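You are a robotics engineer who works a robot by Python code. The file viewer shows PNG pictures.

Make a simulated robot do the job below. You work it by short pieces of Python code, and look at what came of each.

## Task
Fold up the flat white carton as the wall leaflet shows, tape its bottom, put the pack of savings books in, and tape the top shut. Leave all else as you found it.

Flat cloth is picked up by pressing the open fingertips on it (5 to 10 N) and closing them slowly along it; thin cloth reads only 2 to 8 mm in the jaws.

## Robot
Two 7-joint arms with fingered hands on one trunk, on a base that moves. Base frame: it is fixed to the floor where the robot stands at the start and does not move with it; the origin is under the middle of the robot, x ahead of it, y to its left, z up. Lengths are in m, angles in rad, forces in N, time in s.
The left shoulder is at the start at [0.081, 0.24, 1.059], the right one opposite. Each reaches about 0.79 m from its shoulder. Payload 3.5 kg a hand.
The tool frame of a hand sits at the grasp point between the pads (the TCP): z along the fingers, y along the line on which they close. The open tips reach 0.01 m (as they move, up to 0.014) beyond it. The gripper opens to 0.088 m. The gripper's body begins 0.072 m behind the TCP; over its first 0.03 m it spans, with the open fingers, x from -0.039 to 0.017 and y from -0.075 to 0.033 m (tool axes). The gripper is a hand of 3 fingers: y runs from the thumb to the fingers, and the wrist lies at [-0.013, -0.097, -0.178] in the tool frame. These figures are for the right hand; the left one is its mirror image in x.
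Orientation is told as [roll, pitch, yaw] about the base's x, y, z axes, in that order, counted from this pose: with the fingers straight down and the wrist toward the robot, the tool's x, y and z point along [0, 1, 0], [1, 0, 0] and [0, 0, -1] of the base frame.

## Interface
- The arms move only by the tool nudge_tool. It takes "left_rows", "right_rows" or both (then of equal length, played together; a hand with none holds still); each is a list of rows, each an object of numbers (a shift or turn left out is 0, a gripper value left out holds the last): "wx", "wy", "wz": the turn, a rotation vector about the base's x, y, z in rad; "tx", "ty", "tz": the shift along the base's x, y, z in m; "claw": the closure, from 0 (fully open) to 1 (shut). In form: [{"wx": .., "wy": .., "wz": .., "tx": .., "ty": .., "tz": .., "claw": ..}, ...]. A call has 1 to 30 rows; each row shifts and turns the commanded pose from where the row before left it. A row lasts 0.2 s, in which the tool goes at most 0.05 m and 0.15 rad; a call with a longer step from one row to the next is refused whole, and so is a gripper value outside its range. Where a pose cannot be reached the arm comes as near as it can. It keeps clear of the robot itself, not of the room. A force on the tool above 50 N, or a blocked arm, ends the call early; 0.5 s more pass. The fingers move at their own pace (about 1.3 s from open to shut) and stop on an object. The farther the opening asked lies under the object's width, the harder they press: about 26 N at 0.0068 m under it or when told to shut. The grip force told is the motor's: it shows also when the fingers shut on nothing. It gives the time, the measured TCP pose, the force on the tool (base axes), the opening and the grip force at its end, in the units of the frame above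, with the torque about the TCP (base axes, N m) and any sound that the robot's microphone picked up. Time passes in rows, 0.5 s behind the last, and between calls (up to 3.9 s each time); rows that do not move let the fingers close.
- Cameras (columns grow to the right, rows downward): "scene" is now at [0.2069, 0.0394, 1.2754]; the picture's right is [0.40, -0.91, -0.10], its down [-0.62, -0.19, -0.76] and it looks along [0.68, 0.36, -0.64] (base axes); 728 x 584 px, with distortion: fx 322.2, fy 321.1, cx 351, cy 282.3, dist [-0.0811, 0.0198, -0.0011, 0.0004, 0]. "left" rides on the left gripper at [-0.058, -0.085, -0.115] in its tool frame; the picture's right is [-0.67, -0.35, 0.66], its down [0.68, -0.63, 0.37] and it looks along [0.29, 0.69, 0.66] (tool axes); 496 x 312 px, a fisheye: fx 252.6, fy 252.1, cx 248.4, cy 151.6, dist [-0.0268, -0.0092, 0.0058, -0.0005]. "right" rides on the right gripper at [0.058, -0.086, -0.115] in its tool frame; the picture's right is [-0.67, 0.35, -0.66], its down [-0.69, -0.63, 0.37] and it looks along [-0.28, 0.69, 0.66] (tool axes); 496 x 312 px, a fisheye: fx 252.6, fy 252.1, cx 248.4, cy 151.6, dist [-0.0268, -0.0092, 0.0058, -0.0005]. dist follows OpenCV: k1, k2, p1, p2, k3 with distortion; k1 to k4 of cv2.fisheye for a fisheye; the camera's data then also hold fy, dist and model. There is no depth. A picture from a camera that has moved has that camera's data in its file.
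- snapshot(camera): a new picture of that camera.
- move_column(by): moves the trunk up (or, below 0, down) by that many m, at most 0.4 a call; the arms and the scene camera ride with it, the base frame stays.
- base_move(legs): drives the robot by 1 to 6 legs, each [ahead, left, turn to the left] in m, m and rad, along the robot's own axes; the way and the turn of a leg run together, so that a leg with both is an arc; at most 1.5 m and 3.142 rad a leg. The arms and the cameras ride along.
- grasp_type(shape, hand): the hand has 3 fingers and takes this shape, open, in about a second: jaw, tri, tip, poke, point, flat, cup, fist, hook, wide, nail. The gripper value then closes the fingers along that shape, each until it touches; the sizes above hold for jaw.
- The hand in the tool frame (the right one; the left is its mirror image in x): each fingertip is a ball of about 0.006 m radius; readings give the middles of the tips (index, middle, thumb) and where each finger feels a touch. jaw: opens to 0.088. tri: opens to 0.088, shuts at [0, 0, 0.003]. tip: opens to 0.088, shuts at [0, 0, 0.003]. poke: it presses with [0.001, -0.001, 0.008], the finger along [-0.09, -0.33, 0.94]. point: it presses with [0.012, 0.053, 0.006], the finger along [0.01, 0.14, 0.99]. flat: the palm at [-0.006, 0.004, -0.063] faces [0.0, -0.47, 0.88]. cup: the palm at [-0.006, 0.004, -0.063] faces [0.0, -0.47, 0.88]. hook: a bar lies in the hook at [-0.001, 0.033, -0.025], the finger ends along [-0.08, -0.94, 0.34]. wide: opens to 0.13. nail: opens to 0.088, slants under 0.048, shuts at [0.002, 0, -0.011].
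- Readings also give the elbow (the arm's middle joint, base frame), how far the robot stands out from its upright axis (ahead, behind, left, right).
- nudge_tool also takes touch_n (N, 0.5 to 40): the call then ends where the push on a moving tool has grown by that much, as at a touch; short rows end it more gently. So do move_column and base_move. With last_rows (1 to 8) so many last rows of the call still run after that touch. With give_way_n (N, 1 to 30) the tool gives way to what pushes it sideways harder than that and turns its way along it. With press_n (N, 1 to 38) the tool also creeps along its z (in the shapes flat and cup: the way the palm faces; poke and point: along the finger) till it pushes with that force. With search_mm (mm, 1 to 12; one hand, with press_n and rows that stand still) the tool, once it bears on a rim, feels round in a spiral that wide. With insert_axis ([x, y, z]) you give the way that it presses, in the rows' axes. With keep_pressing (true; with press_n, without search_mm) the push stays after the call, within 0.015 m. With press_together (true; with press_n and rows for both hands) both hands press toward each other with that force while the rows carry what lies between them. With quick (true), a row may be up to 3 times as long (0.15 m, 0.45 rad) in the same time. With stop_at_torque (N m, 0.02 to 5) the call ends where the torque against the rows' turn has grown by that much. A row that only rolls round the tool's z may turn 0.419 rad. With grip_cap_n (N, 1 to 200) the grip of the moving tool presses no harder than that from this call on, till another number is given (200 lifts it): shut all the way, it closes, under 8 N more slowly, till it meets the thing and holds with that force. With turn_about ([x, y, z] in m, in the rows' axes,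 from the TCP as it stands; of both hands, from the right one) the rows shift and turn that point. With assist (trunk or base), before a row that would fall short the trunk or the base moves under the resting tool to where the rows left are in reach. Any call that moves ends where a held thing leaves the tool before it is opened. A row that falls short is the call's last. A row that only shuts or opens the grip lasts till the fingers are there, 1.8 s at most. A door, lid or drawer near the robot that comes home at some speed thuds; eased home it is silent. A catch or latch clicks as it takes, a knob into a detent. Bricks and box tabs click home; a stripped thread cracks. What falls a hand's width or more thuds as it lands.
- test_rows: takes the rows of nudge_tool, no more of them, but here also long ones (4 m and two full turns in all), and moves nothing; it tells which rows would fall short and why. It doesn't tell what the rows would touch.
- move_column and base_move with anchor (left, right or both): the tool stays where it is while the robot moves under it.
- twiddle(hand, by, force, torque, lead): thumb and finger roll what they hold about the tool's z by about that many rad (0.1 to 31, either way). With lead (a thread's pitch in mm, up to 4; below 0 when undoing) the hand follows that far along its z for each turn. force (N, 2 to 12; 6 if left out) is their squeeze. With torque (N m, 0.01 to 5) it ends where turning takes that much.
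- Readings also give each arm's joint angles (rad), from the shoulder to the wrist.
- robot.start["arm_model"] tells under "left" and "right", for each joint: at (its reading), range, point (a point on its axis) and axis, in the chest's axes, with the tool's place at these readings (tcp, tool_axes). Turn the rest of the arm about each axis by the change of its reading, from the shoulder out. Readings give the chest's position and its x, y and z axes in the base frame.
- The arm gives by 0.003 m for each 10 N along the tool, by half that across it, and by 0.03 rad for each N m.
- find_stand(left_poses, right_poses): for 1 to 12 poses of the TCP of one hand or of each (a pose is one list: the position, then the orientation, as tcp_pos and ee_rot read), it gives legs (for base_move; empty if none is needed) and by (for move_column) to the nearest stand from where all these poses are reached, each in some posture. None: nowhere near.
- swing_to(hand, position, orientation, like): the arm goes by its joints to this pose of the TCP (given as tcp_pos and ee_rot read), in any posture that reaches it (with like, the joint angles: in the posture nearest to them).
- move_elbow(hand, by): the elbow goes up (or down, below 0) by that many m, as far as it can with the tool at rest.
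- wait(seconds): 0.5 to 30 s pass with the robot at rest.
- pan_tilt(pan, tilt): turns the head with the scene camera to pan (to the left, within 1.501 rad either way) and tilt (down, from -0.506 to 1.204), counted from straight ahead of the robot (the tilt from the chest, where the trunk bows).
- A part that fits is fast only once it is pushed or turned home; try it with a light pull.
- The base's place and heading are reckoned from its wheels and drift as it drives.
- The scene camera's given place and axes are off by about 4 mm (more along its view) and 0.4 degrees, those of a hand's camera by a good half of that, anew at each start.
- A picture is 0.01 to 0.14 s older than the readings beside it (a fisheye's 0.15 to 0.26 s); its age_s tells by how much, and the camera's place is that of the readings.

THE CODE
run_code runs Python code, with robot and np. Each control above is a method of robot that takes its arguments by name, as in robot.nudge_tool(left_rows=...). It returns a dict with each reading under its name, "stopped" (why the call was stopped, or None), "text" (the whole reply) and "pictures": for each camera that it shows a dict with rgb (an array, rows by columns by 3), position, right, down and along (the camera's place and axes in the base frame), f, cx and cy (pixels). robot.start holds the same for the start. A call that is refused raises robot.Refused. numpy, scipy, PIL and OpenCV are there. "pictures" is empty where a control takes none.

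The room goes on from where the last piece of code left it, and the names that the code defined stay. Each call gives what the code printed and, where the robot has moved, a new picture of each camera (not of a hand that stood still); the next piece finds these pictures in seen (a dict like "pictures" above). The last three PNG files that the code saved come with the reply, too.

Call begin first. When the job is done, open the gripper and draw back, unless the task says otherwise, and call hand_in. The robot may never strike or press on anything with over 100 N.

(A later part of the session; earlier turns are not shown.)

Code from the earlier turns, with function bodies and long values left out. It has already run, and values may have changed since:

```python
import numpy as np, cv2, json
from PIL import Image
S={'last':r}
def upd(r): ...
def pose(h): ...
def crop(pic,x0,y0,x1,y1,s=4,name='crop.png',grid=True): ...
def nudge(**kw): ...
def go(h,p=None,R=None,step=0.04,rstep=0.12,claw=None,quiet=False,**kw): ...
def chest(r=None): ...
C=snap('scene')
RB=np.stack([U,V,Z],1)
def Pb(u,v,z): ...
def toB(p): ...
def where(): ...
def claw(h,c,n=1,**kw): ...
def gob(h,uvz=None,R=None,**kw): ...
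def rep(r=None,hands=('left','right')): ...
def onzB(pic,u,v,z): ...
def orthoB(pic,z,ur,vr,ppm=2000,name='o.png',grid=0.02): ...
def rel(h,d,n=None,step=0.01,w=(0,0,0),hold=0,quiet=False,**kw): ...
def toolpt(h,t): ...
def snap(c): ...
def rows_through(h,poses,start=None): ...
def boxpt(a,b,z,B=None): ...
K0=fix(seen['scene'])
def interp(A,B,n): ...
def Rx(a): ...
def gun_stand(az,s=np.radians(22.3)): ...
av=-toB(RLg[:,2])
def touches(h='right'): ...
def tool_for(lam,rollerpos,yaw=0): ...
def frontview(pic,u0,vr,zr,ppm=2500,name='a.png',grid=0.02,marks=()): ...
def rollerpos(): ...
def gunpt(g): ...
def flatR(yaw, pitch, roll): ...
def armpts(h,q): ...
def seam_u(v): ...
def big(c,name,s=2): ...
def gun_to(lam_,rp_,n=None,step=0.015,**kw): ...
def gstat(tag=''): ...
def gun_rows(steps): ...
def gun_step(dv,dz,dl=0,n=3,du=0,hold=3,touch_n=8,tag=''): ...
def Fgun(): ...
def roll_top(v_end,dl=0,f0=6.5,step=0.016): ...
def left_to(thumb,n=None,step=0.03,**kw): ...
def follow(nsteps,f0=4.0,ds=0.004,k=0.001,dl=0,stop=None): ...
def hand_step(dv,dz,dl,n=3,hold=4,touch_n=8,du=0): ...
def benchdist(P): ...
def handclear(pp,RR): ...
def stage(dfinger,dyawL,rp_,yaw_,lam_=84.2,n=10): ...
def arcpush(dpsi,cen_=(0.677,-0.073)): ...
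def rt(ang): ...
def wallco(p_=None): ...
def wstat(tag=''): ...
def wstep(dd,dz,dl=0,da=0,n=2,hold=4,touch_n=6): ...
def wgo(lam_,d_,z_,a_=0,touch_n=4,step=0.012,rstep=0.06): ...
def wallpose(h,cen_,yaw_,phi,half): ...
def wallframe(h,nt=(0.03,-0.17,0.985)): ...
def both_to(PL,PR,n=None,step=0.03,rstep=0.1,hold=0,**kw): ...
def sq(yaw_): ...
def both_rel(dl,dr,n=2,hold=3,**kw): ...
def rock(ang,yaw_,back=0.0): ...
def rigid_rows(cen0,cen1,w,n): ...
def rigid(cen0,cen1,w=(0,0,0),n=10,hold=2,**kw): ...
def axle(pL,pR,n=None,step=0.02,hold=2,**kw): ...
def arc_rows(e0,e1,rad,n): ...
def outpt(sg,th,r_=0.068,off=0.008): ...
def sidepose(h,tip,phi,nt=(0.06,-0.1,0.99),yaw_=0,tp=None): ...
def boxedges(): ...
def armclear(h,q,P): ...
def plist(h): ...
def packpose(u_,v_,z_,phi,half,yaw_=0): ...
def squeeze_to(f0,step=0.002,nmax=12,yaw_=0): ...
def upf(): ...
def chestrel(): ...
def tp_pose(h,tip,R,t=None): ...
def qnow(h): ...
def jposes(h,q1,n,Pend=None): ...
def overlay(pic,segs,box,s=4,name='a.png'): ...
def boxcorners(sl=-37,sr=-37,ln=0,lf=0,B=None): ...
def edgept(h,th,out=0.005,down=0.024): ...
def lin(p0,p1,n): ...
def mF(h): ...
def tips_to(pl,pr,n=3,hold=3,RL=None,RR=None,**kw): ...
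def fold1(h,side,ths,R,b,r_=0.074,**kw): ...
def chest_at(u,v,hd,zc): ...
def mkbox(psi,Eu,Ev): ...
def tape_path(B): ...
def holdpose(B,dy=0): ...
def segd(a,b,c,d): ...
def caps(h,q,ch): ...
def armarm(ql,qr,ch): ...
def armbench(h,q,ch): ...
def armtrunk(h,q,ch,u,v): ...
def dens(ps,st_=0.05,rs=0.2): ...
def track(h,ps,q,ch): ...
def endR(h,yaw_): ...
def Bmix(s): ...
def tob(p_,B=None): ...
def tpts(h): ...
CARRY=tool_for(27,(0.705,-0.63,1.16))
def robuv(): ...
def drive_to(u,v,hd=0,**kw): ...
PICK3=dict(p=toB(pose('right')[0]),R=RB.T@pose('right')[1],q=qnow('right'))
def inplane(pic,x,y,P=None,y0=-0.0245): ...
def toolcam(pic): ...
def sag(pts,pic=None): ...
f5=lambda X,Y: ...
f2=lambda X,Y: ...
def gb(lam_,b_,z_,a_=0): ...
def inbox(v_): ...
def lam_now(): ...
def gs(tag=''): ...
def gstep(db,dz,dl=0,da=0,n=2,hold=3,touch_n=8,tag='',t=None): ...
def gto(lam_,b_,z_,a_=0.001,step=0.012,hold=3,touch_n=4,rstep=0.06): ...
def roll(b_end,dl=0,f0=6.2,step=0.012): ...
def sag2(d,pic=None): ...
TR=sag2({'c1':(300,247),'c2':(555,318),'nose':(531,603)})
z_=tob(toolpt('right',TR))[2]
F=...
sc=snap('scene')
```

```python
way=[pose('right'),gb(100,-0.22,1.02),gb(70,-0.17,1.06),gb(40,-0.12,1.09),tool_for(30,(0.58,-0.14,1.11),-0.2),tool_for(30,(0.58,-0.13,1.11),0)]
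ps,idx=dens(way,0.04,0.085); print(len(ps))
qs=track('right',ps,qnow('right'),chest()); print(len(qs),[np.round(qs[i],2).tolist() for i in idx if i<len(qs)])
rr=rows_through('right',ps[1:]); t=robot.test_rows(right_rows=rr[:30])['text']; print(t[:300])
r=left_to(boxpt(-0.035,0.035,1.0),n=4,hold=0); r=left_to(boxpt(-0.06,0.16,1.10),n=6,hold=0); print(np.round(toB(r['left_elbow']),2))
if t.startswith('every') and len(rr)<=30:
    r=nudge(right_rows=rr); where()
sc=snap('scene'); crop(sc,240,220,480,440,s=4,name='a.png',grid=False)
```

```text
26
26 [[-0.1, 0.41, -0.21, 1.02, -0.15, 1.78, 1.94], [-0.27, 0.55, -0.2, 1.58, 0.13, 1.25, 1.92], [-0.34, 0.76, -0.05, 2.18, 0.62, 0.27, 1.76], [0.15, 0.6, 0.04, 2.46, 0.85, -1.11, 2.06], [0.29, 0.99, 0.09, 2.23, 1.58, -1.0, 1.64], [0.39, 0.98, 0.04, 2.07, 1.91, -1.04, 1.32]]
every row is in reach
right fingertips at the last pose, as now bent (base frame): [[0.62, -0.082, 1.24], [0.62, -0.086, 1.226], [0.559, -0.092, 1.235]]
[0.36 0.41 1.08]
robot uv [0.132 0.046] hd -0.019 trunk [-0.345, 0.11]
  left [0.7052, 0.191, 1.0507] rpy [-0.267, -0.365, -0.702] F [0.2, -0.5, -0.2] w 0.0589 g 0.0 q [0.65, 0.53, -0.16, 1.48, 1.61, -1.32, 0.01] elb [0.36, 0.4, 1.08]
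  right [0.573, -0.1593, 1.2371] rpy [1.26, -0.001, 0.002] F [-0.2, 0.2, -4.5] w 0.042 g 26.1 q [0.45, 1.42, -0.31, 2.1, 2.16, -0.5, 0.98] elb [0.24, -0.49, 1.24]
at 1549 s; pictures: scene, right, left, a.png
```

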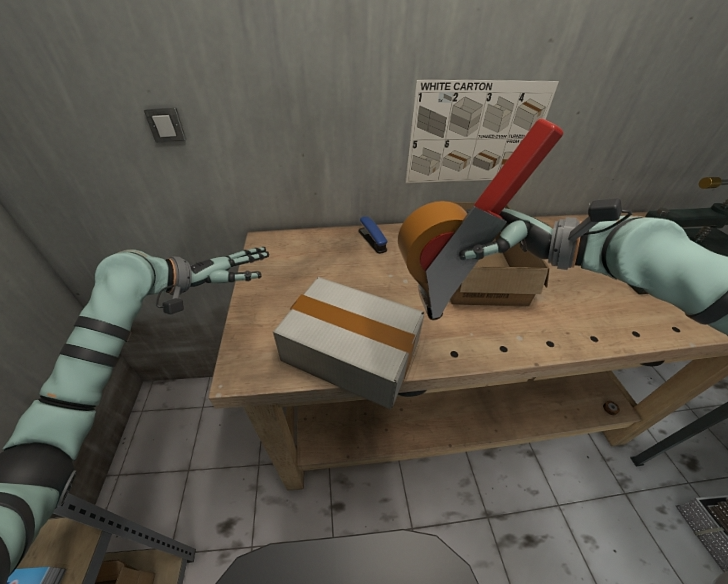

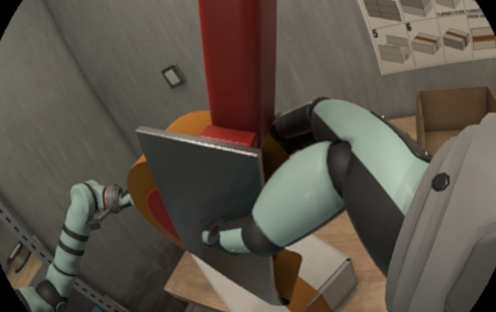

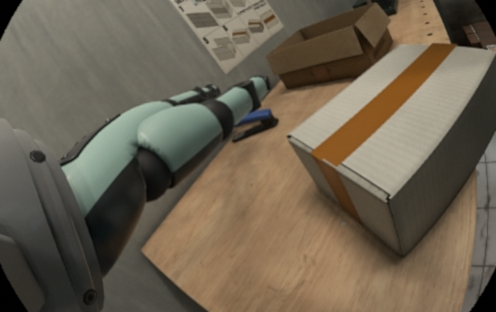

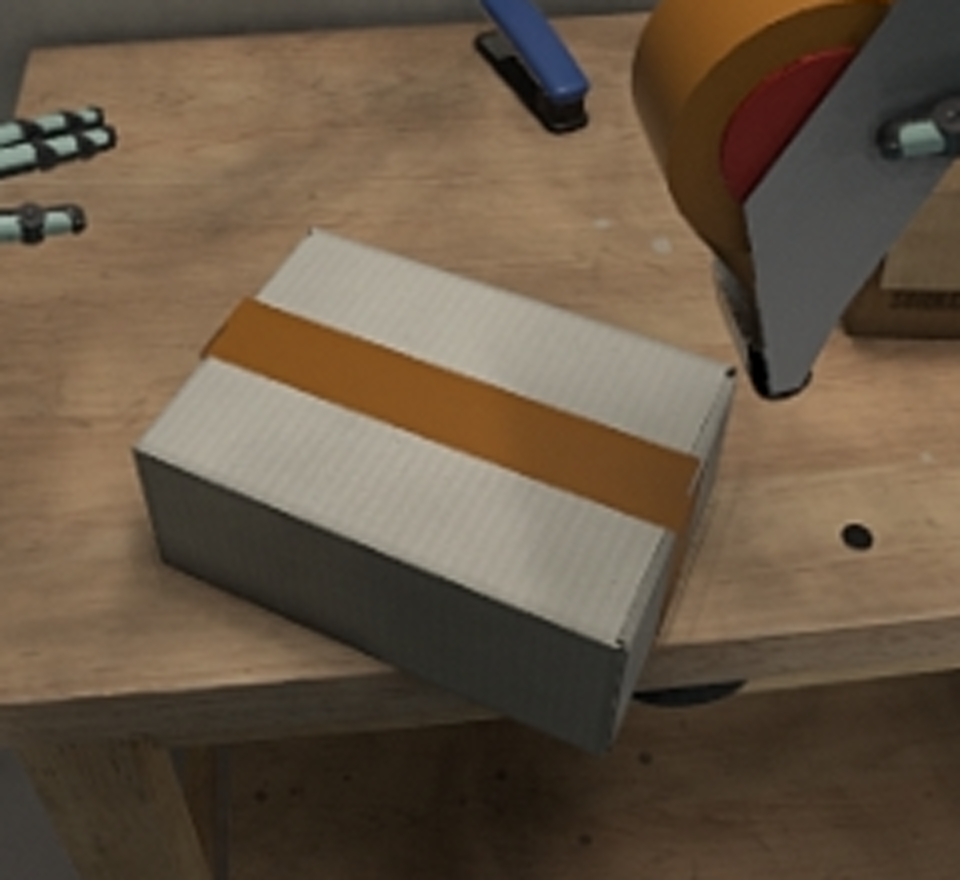

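```python
r=left_to(boxpt(0.05,0.17,1.08),n=5,hold=1); print(np.round(toB(r['left_elbow']),2))
lf=snap('left'); crop(lf,250,60,496,290,s=4,name='a.png',grid=False)
rc=snap('right'); crop(rc,260,220,380,312,s=8,name='b.png',grid=False)
```

```text
[0.44 0.32 1.14]
at 1550 s; pictures: scene, left, a.png, b.png
```

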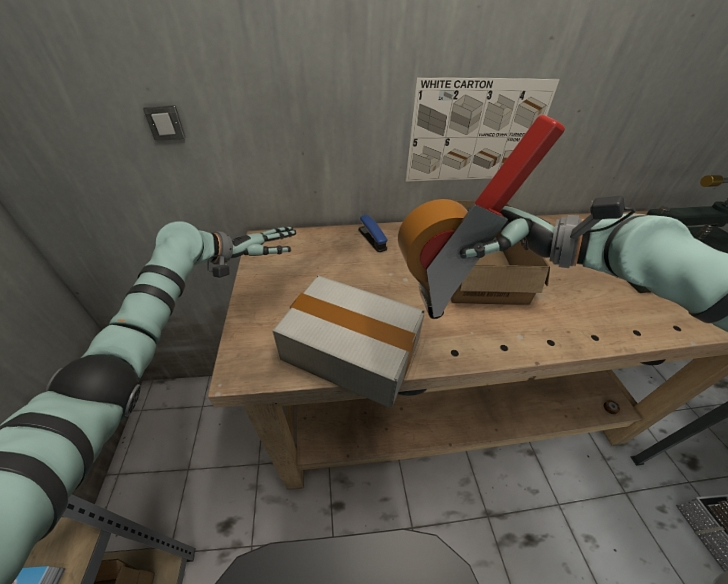

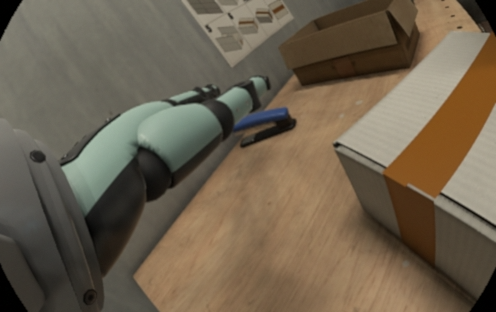

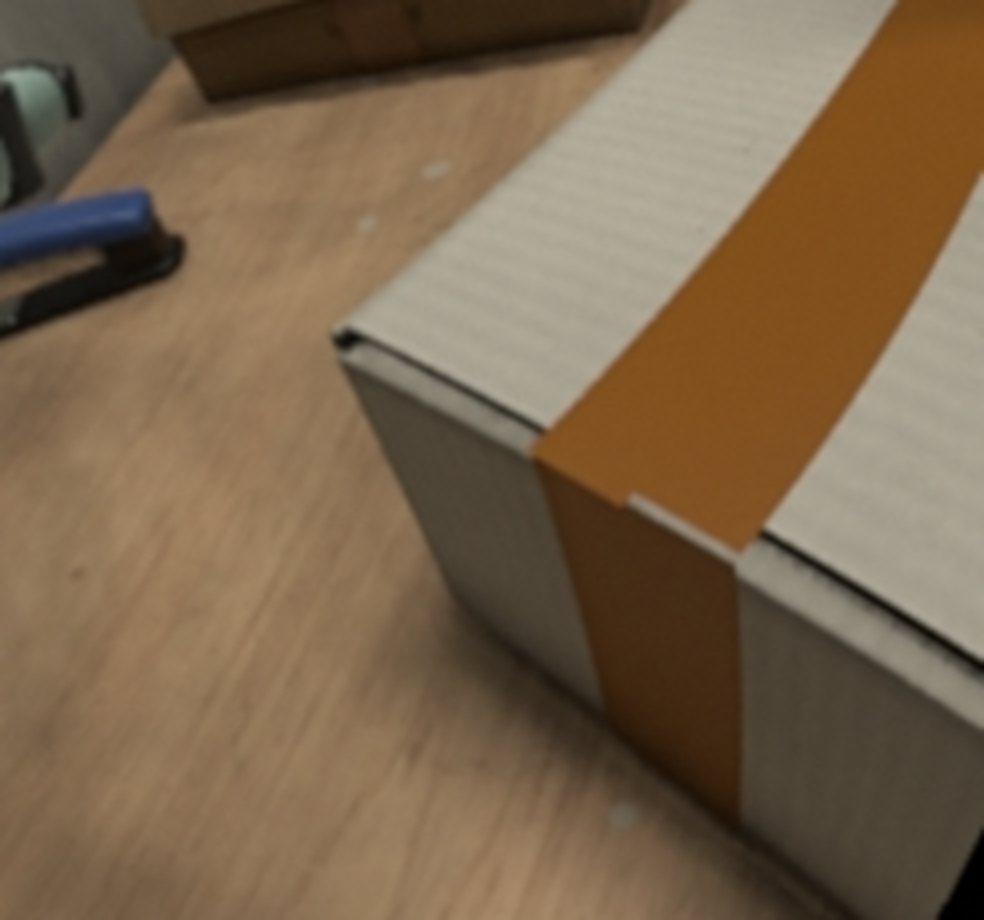

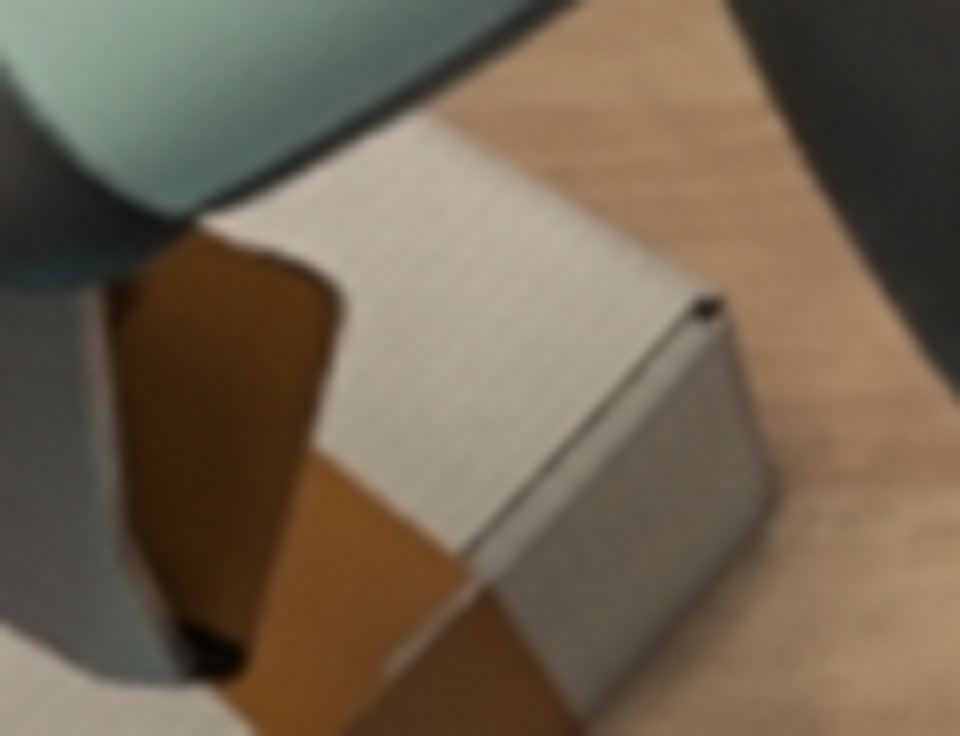

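```python
r=upd(robot.move_column(by=0.108)); print(r['stopped'],r['trunk travel left (down, up)'])
r=gob('left',[0.64,0.17,1.17],step=0.03)
drive_to(0.27,-0.475)
r=upd(robot.pan_tilt(pan=-0.15,tilt=0.85))
r=go('right',*CARRY,step=0.02,quiet=True); where()
sc=big('scene','s.png'); cur=big('right','r.png')
```

```text
None [-0.453, 0.002]
t 1553.8 stopped: None
  left [0.6381, 0.1693, 1.171] rpy [-0.261, -0.372, -0.706] F [0.5, -0.2, 0.6] M [-0.01, 0.02, 0.0] w 0.0589 g 0.0 q [0.48, 0.4, -0.05, 1.78, 1.51, -1.53, 0.22] elb [0.32, 0.38, 1.15]
  >> right_touch: [[0.0051, 0.0291, 0.0034], [-0.0105, 0.0282, 0.0019], [-0.0012, -0.025, 0.0031]]
None
robot uv [ 0.273 -0.485] hd 0.015 trunk [-0.452, 0.002]
  left [0.7783, -0.3462, 1.1734] rpy [-0.262, -0.368, -0.677] F [0.0, -0.6, -0.2] w 0.0589 g 0.0 q [0.49, 0.4, -0.05, 1.78, 1.52, -1.53, 0.22] elb [0.45, -0.14, 1.15]
  right [0.7212, -0.6756, 1.3423] rpy [1.263, -0.003, 0.029] F [0.3, -0.3, -4.1] w 0.042 g 25.8 q [0.45, 1.34, -0.29, 2.06, 2.1, -0.59, 1.06] elb [0.39, -1.01, 1.33]
robot uv [ 0.273 -0.485] hd 0.015 trunk [-0.452, 0.002]
  left [0.7765, -0.3428, 1.171] rpy [-0.264, -0.37, -0.677] F [-0.6, 0.4, -0.1] w 0.0589 g 0.0 q [0.49, 0.4, -0.05, 1.78, 1.52, -1.53, 0.22] elb [0.45, -0.14, 1.15]
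  right [0.6968, -0.6543, 1.2874] rpy [1.211, 0.003, 0.006] F [-0.0, -0.4, -4.7] w 0.042 g 26.1 q [0.38, 1.37, -0.41, 2.18, 1.77, -0.41, 1.18] elb [0.38, -1.01, 1.33]
at 1560 s; pictures: scene, right, left, s.png, r.png
```

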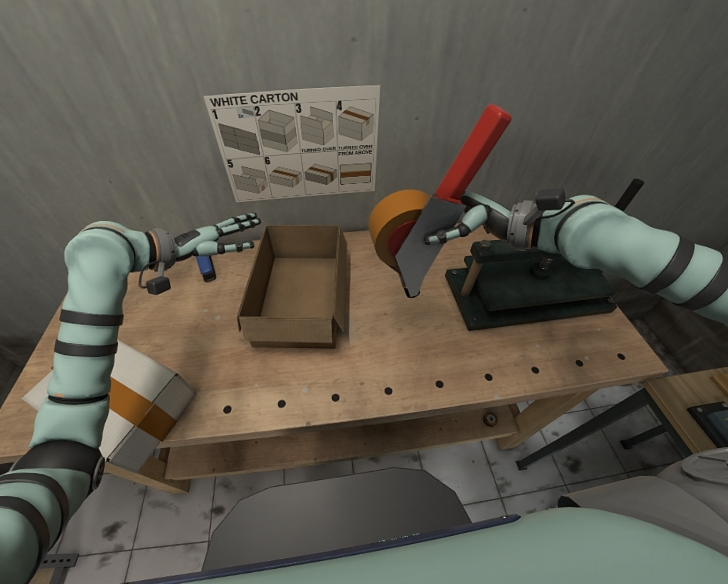

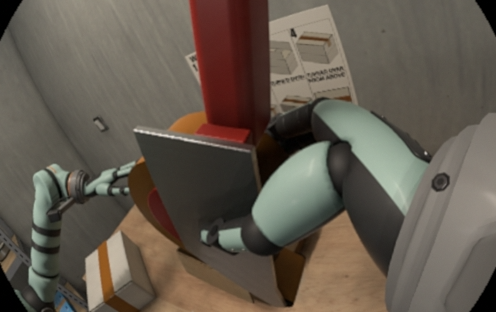

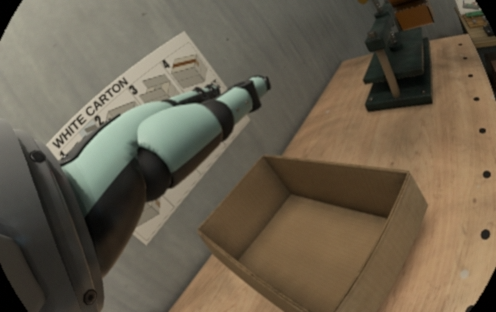

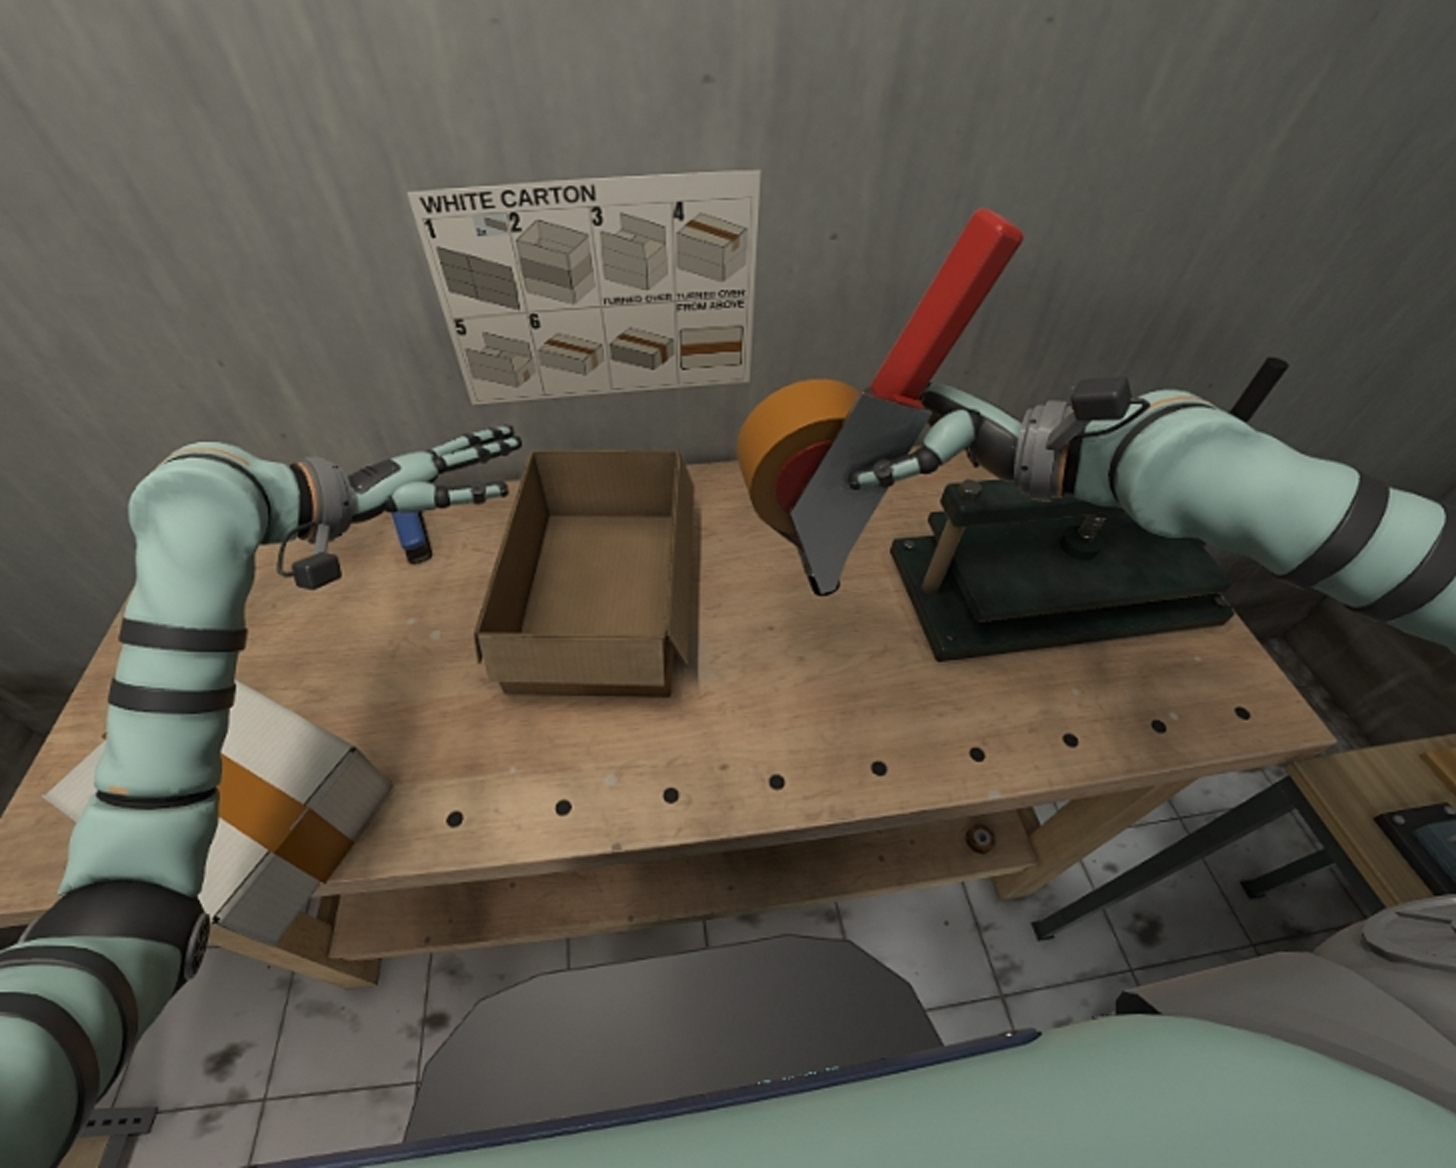

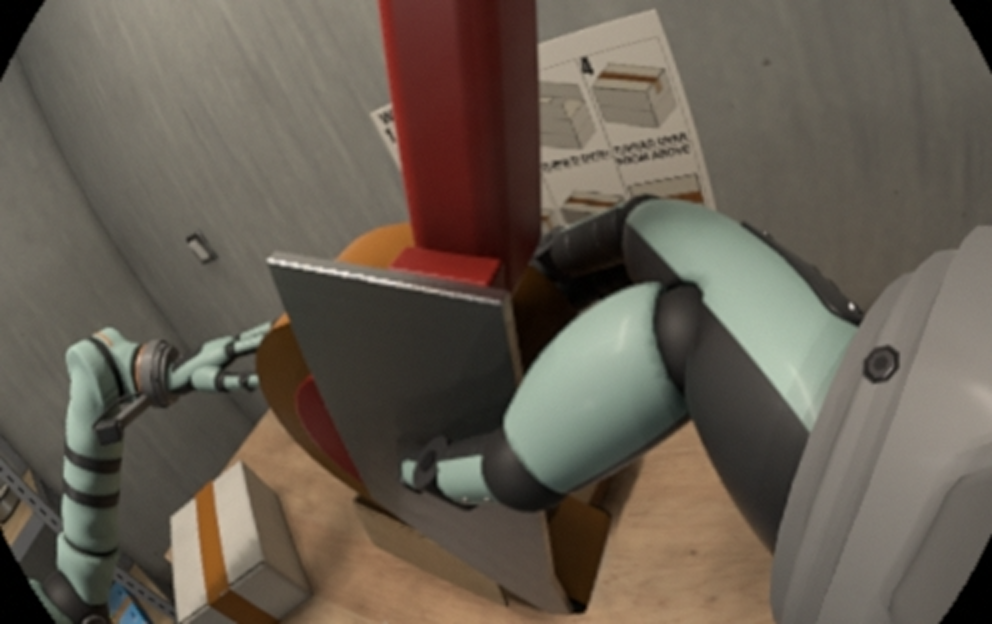

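```python
for X,Y in ((455,819),(563,807),(671,795),(777,782),(879,768),(977,754),(940,660),(669,695),(616,866)):
    print(onzB(sc,X/2-.25,Y/2-.25,0.88))
r=upd(robot.move_elbow(hand='right',by=-0.1)); print(np.round(qnow('right'),2))
UP=(Pb(*(PICK3['p']+[0,0,0.17])),RB@PICK3['R'])
ps=interp(pose('right'),UP,28); rr=rows_through('right',ps); t=robot.test_rows(right_rows=rr)['text']; print(t[:200])
if t.startswith('every'):
    r=nudge(right_rows=rr+[{'tx':0.}]*2); rep(r,('right',))
cur=big('right','r.png')
```

```text
[ 0.6273 -0.2587  0.88  ]
[ 0.6269 -0.3767  0.88  ]
[ 0.6254 -0.4958  0.88  ]
[ 0.6241 -0.615   0.88  ]
[ 0.6234 -0.7338  0.88  ]
[ 0.6224 -0.853   0.88  ]
[ 0.7536 -0.8576  0.88  ]
[ 0.7519 -0.5066  0.88  ]
[ 0.5567 -0.4311  0.88  ]
[ 0.24  1.   -0.08  2.17  1.71 -0.88  1.31]
every row is in reach
right fingertips at the last pose, as now bent (base frame): [[0.837, -0.535, 1.113], [0.84, -0.534, 1.125], [0.842, -0.594, 1.117]]
t 1567.2 stopped: None
  right [0.7624, -0.6633, 1.1173] rpy [-1.22, -0.001, 1.515] F [-0.0, -0.2, -4.1] M [0.02, 0.07, 0.03] w 0.0421 g 26.0 q [0.21, 0.84, -0.53, 2.05, 0.58, -0.5, -0.84] elb [0.37, -0.94, 1.18]
  >> left_mean force: [0.17, 0.3, 0.01]
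  >> right_mean force: [0.55, -0.04, -3.79]
  >> right_touch: [[0.0059, 0.0292, 0.0024], [-0.0079, 0.0289, 0.0026], [0.0002, -0.0251, 0.0039]]
at 1567 s; pictures: scene, right, r.png
```

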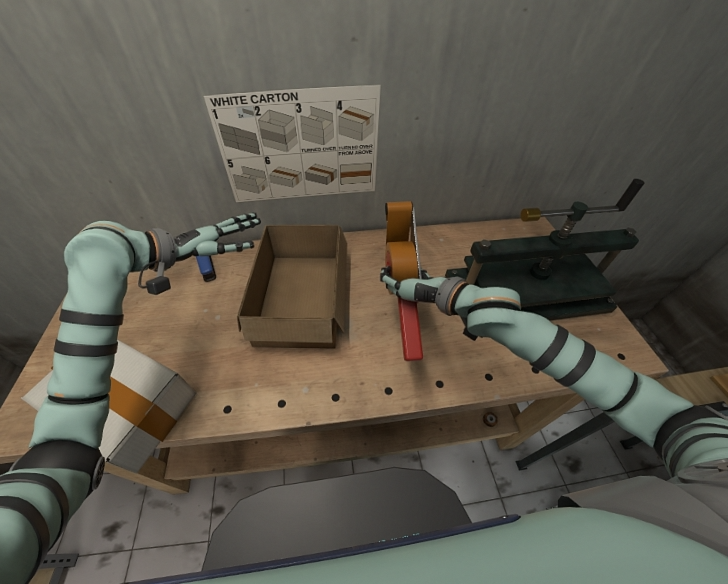

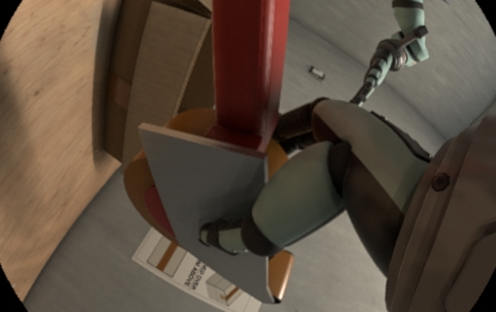

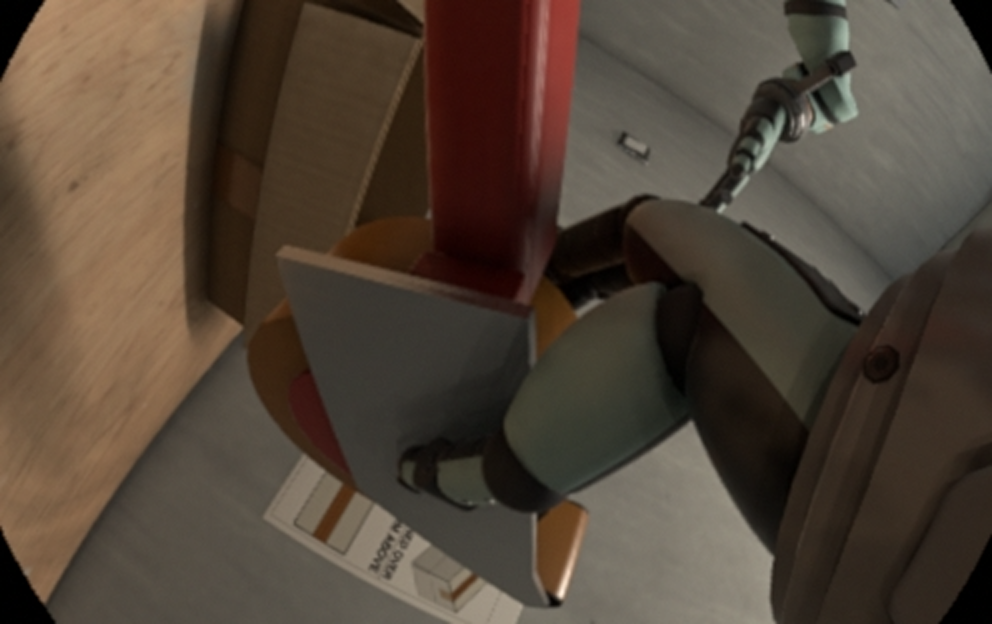

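```python
r=rel('right',[0,0,-0.135],n=12,hold=2,quiet=True); print(np.round(mF('right'),1),np.round(toB(pose('right')[0]),4))
for i in range(16):
    r=rel('right',[0,0,-0.004 if (mF('right')[2]<-3.3 and toB(pose('right')[0])[2]>0.952) else -0.0015],n=1,hold=3,quiet=True); print(np.round(mF('right'),1),np.round(toB(r['right_moment']),2),np.round(toB(pose('right')[0]),4))
    if mF('right')[2]>-0.4: break
cur=big('right','r.png'); big('left','l.png')
```

```text
[-0.1  0.1 -4.4] [ 0.7638 -0.6642  0.9819]
[ 0.1  0.  -4.2] [-0.01  0.03  0.  ] [ 0.765  -0.6636  0.9774]
[-0.3 -0.3 -4.4] [-0.01  0.06  0.  ] [ 0.7632 -0.6616  0.974 ]
[-0.3 -0.1 -4.6] [-0.01  0.02 -0.03] [ 0.7628 -0.6623  0.9714]
[-0.   0.1 -4.3] [-0.02  0.06  0.01] [ 0.7635 -0.6624  0.9659]
[-0.4 -0.1 -3.7] [-0.03  0.   -0.01] [ 0.7638 -0.6612  0.9615]
[ 0.1  0.2 -3.8] [-0.04  0.03 -0.02] [ 0.7633 -0.6625  0.9577]
[ 0.1 -0.1 -4.4] [-0.02  0.09  0.  ] [ 0.7631 -0.663   0.9544]
[ 0.1  0.2 -4.2] [-0.03  0.04 -0.01] [ 0.7637 -0.6624  0.9506]
[ 0.2 -0.5 -3.8] [-0.    0.05  0.  ] [ 0.764  -0.6622  0.9484]
[ 0.   0.1 -4.6] [-0.04  0.02  0.  ] [ 0.7634 -0.6625  0.9475]
[-0.1 -0.  -3.5] [-0.04  0.09 -0.02] [ 0.764  -0.663   0.9461]
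[-0.1 -0.1  0. ] [0.02 0.02 0.  ] [ 0.7626 -0.6637  0.9459]
at 1582 s; pictures: scene, right, r.png, l.png
```

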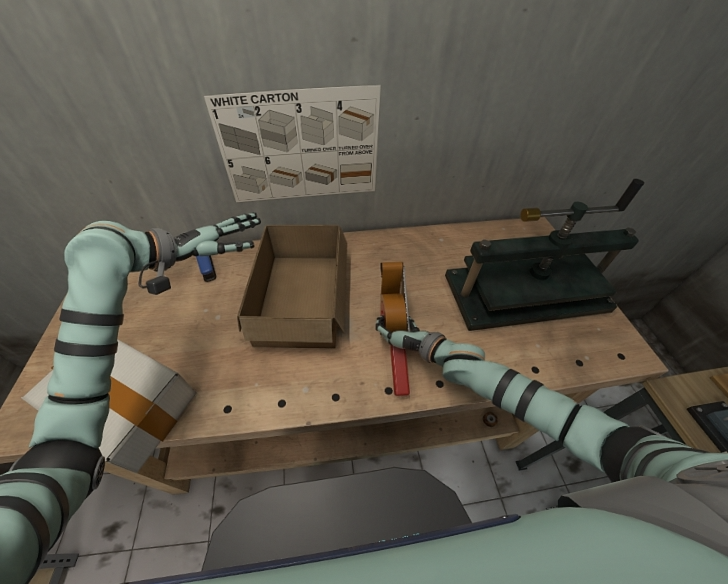

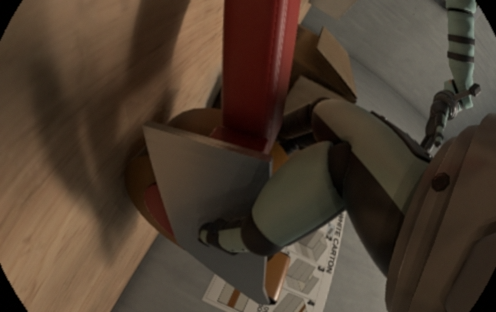

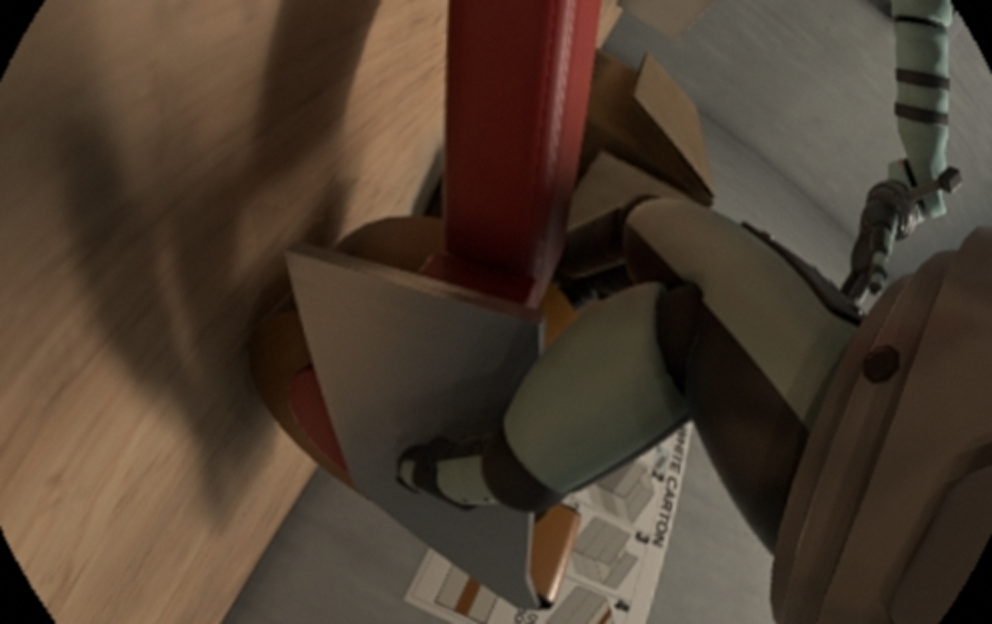

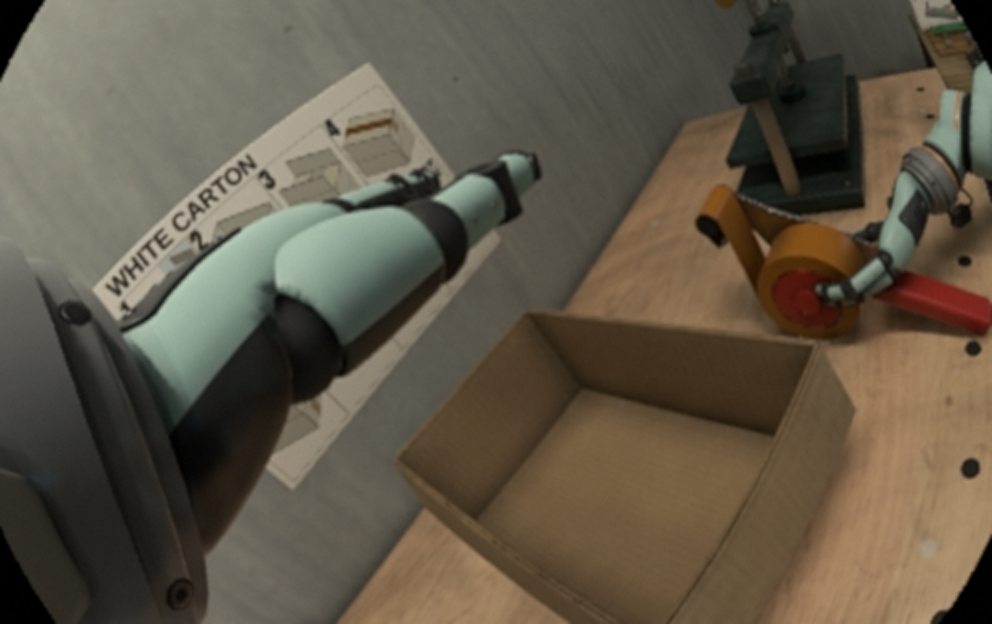

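```python
for c in (0.55,0.48,0.42,0.35,0.25,0.12,0.0):
    r=claw('right',c,n=2)
print(r['right_width'],touches('right'))
r=rel('right',np.array(av)*0.075,n=9,quiet=True); r=rel('right',[0,0,0.17],n=8,quiet=True); where()
r=gob('right',[0.68,-0.72,1.20],step=0.03)
sc=snap('scene'); orthoB(sc,0.88,(0.5,1.15),(-1.0,-0.4),ppm=1500,name='a.png')
for nm in ('G1','T1','T2'):
    print(nm,np.round(toB(globals()[nm]['position']),3),globals()[nm]['rgb'].shape)
big('right','r.png')
```

```text
0.0816 []
robot uv [ 0.273 -0.485] hd 0.015 trunk [-0.452, 0.003]
  left [0.7771, -0.344, 1.1738] rpy [-0.264, -0.37, -0.677] F [0.3, 0.7, 1.5] w 0.0589 g 0.0 q [0.49, 0.4, -0.05, 1.77, 1.52, -1.53, 0.22] elb [0.45, -0.14, 1.15]
  right [0.6921, -0.6587, 1.1393] rpy [-1.22, -0.001, 1.515] F [0.1, -0.2, 0.2] w 0.0817 g 0.1 q [0.0, 0.84, -0.43, 2.32, 0.54, -0.64, -0.79] elb [0.32, -0.94, 1.17]
t 1593.4 stopped: None
  right [0.6826, -0.7199, 1.1999] rpy [-1.22, -0.003, 1.516] F [0.4, -0.9, -0.3] M [-0.0, -0.01, -0.01] w 0.0817 g 0.0 q [-0.08, 1.17, -0.21, 2.41, 0.74, -0.52, -0.72] elb [0.3, -1.0, 1.26]
G1 [ 0.693 -0.654  1.411] (312, 496, 3)
T1 [ 0.301 -0.038  1.552] (584, 728, 3)
T2 [ 0.299 -0.038  1.55 ] (584, 728, 3)
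at 1596 s; pictures: scene, right, a.png, r.png
```

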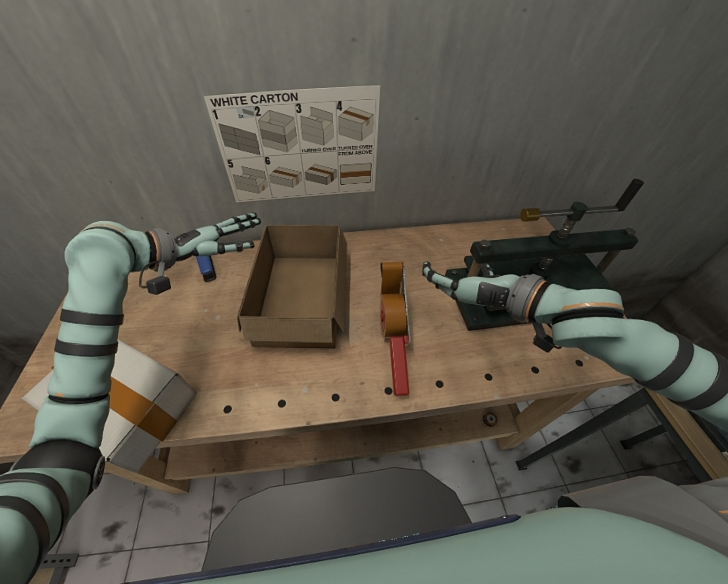

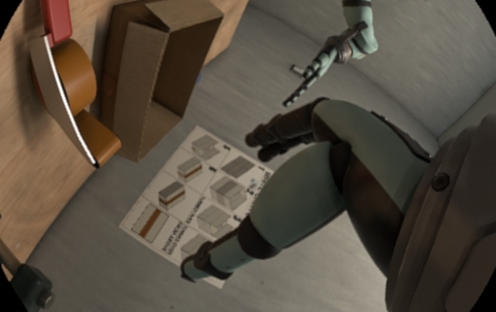

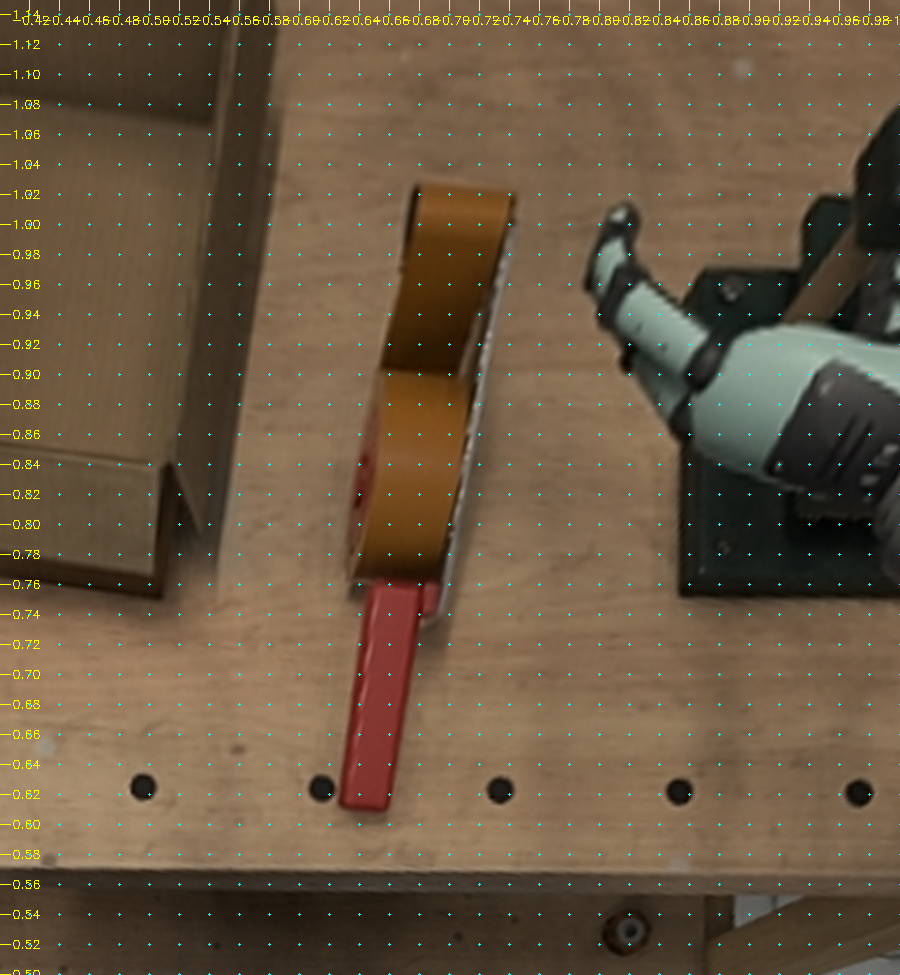

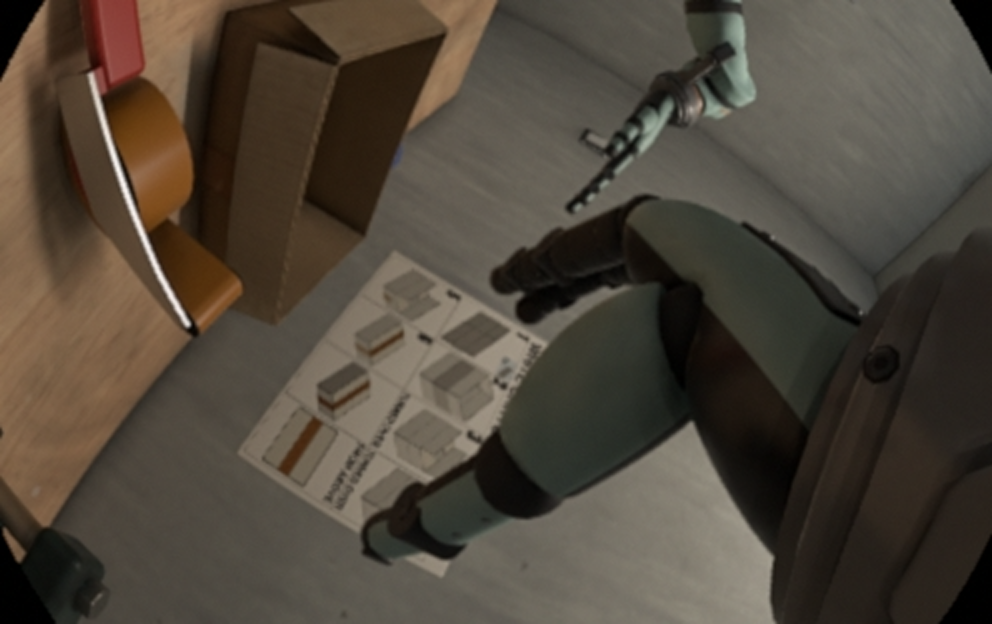

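```python
for k,v in list(globals().items()):
    if isinstance(v,dict) and 'rgb' in v: print(k,np.round(toB(v['position']),2).tolist(),v['rgb'].shape[0],end=' | ')
ims=[]
for nm in ('G1','G2','G3','G4','H1','H2'):
    im=cv2.resize(globals()[nm]['rgb'],(496,312)).copy(); cv2.putText(im,nm,(5,20),0,0.7,(255,255,0),2); ims.append(im)
Image.fromarray(np.vstack([np.hstack(ims[:3]),np.hstack(ims[3:])])).save('a.png')
print(list(robot.start['pictures'].keys()))
Image.fromarray(robot.start['pictures']['scene']['rgb']).save('b.png')
```

```text
p [0.58, -0.04, 1.14] 312 | A [0.22, -0.04, 1.3] 584 | r0 [0.4, -0.05, 1.22] 312 | l0 [0.36, 0.29, 1.2] 312 | D [0.17, -0.02, 1.23] 584 | Lp [0.15, 0.07, 1.28] 584 | B [0.04, -0.35, 1.58] 584 | C [0.32, -0.45, 1.58] 584 | Cr [0.52, -0.76, 1.48] 312 | Cl [0.57, -0.12, 1.48] 312 | G1 [0.69, -0.65, 1.41] 312 | G2 [0.78, -0.71, 1.16] 312 | G3 [0.68, -0.7, 1.11] 312 | G4 [0.63, -0.67, 1.23] 312 | LF [0.79, -0.5, 1.19] 312 | pic [0.34, -0.03, 1.55] 584 | E0 [0.3, -0.04, 1.56] 584 | H1 [0.61, -0.16, 1.08] 312 | E1 [0.3, -0.04, 1.56] 584 | H2 [0.63, 0.31, 1.04] 312 | H3 [0.63, -0.24, 1.04] 312 | H4 [0.63, -0.23, 1.0] 312 | T1 [0.3, -0.04, 1.55] 584 | T2 [0.3, -0.04, 1.55] 584 | F1r [0.42, -0.11, 1.13] 312 | F1l [0.42, 0.34, 1.11] 312 | T3 [0.3, -0.04, 1.55] 584 | T4 [0.3, -0.04, 1.55] 584 | T5 [0.3, -0.04, 1.55] 584 | T6 [0.35, -0.04, 1.55] 584 | T7 [0.35, -0.04, 1.55] 584 | T8 [0.34, -0.04, 1.55] 584 | K0 [0.35, -0.47, 1.56] 584 | K1 [0.57, -0.64, 1.3] 312 | K2 [0.75, -0.68, 1.2] 312 | K3 [0.83, -0.67, 1.05] 312 | K4 [0.55, -0.6, 1.02] 312 | K5 [0.55, -0.6, 1.04] 312 | K6 [0.83, -0.67, 1.05] 312 | L0 [0.5, -0.55, 1.03] 312 | K7 [0.56, -0.78, 1.14] 312 | K8 [0.49, -0.49, 1.15] 312 | K9 [0.35, -0.47, 1.56] 584 | K10 [0.73, -0.83, 1.13] 312 | K11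 [0.51, -0.74, 1.08] 312 | K12 [0.69, -0.32, 1.16] 312 | K13 [0.35, -0.47, 1.56] 584 | K14 [0.63, -0.74, 0.93] 312 | K15 [0.63, -0.74, 0.92] 312 | K16 [0.63, -0.74, 0.96] 312 | K17 [0.63, -0.74, 0.96] 312 | K18 [0.63, -0.74, 0.96] 312 | K19 [0.35, -0.47, 1.56] 584 | K20 [0.62, -0.6, 1.34] 312 | T9 [0.34, -0.03, 1.55] 584 | ps_ [0.43, -0.01, 1.35] 584 | sc [0.35, -0.49, 1.58] 584 | cur [0.63, -0.74, 0.93] 312 | NOM [0.63, -0.74, 1.1] 312 | sc_ [0.23, 0.03, 1.48] 584 | lf [0.69, 0.2, 1.11] 312 | cur2 [0.66, 0.16, 1.27] 312 | rc [0.49, -0.25, 1.33] 312 | ['scene', 'right', 'left']
at 1596 s; pictures: a.png, b.png
```

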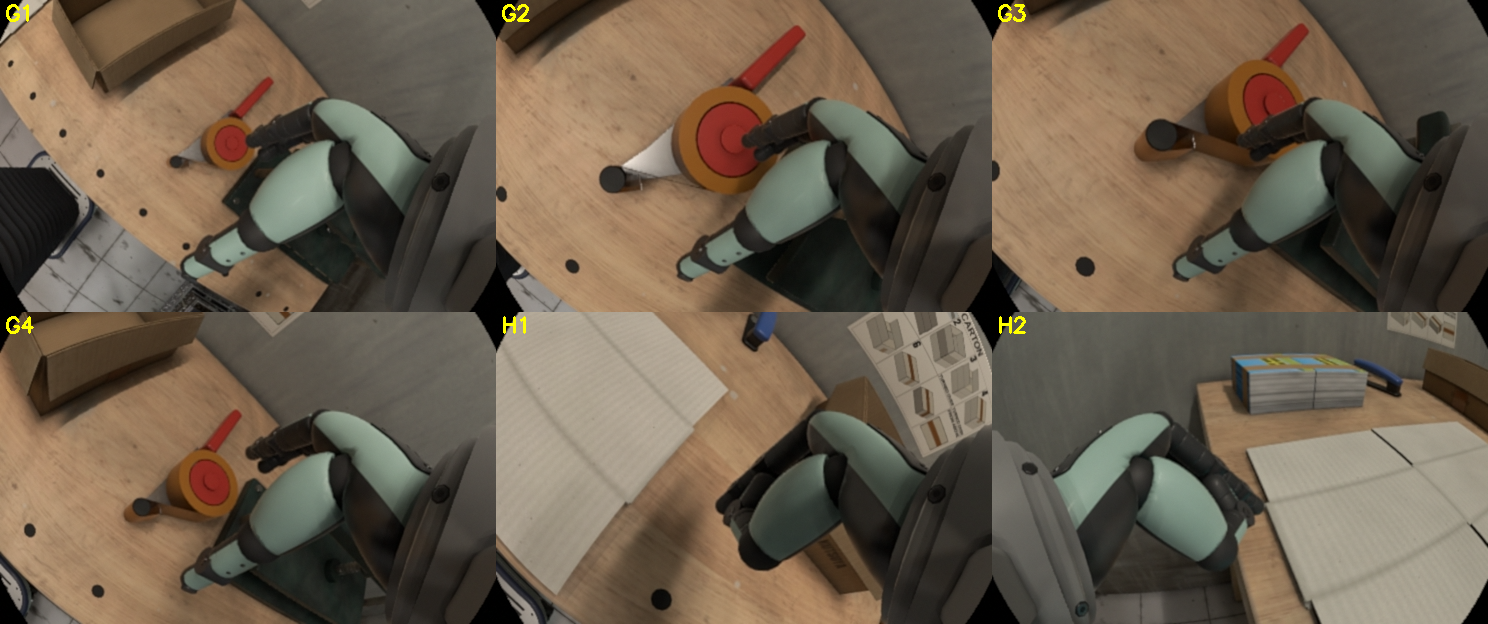

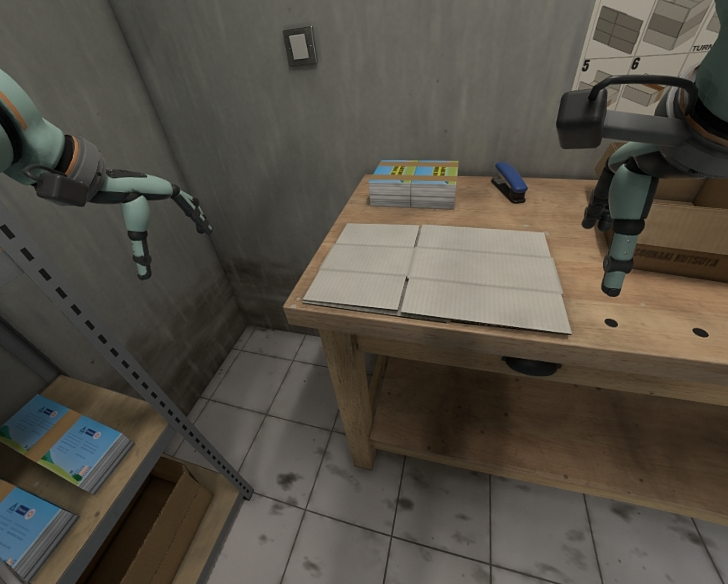

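```python
orthoB(C,0.88,(0.5,1.15),(-1.0,-0.4),ppm=1500,name='a.png')
orthoB(K0,0.88,(0.5,1.15),(-1.0,-0.4),ppm=1500,name='b.png')
ims=[]
for nm in ('K7','K8','K9','K10','K11','K12'):
    im=cv2.resize(globals()[nm]['rgb'],(496,312)).copy(); cv2.putText(im,nm,(5,20),0,0.7,(255,255,0),2); ims.append(im)
Image.fromarray(np.vstack([np.hstack(ims[:3]),np.hstack(ims[3:])])).save('c.png')
```

```text
at 1596 s; pictures: a.png, b.png, c.png
```

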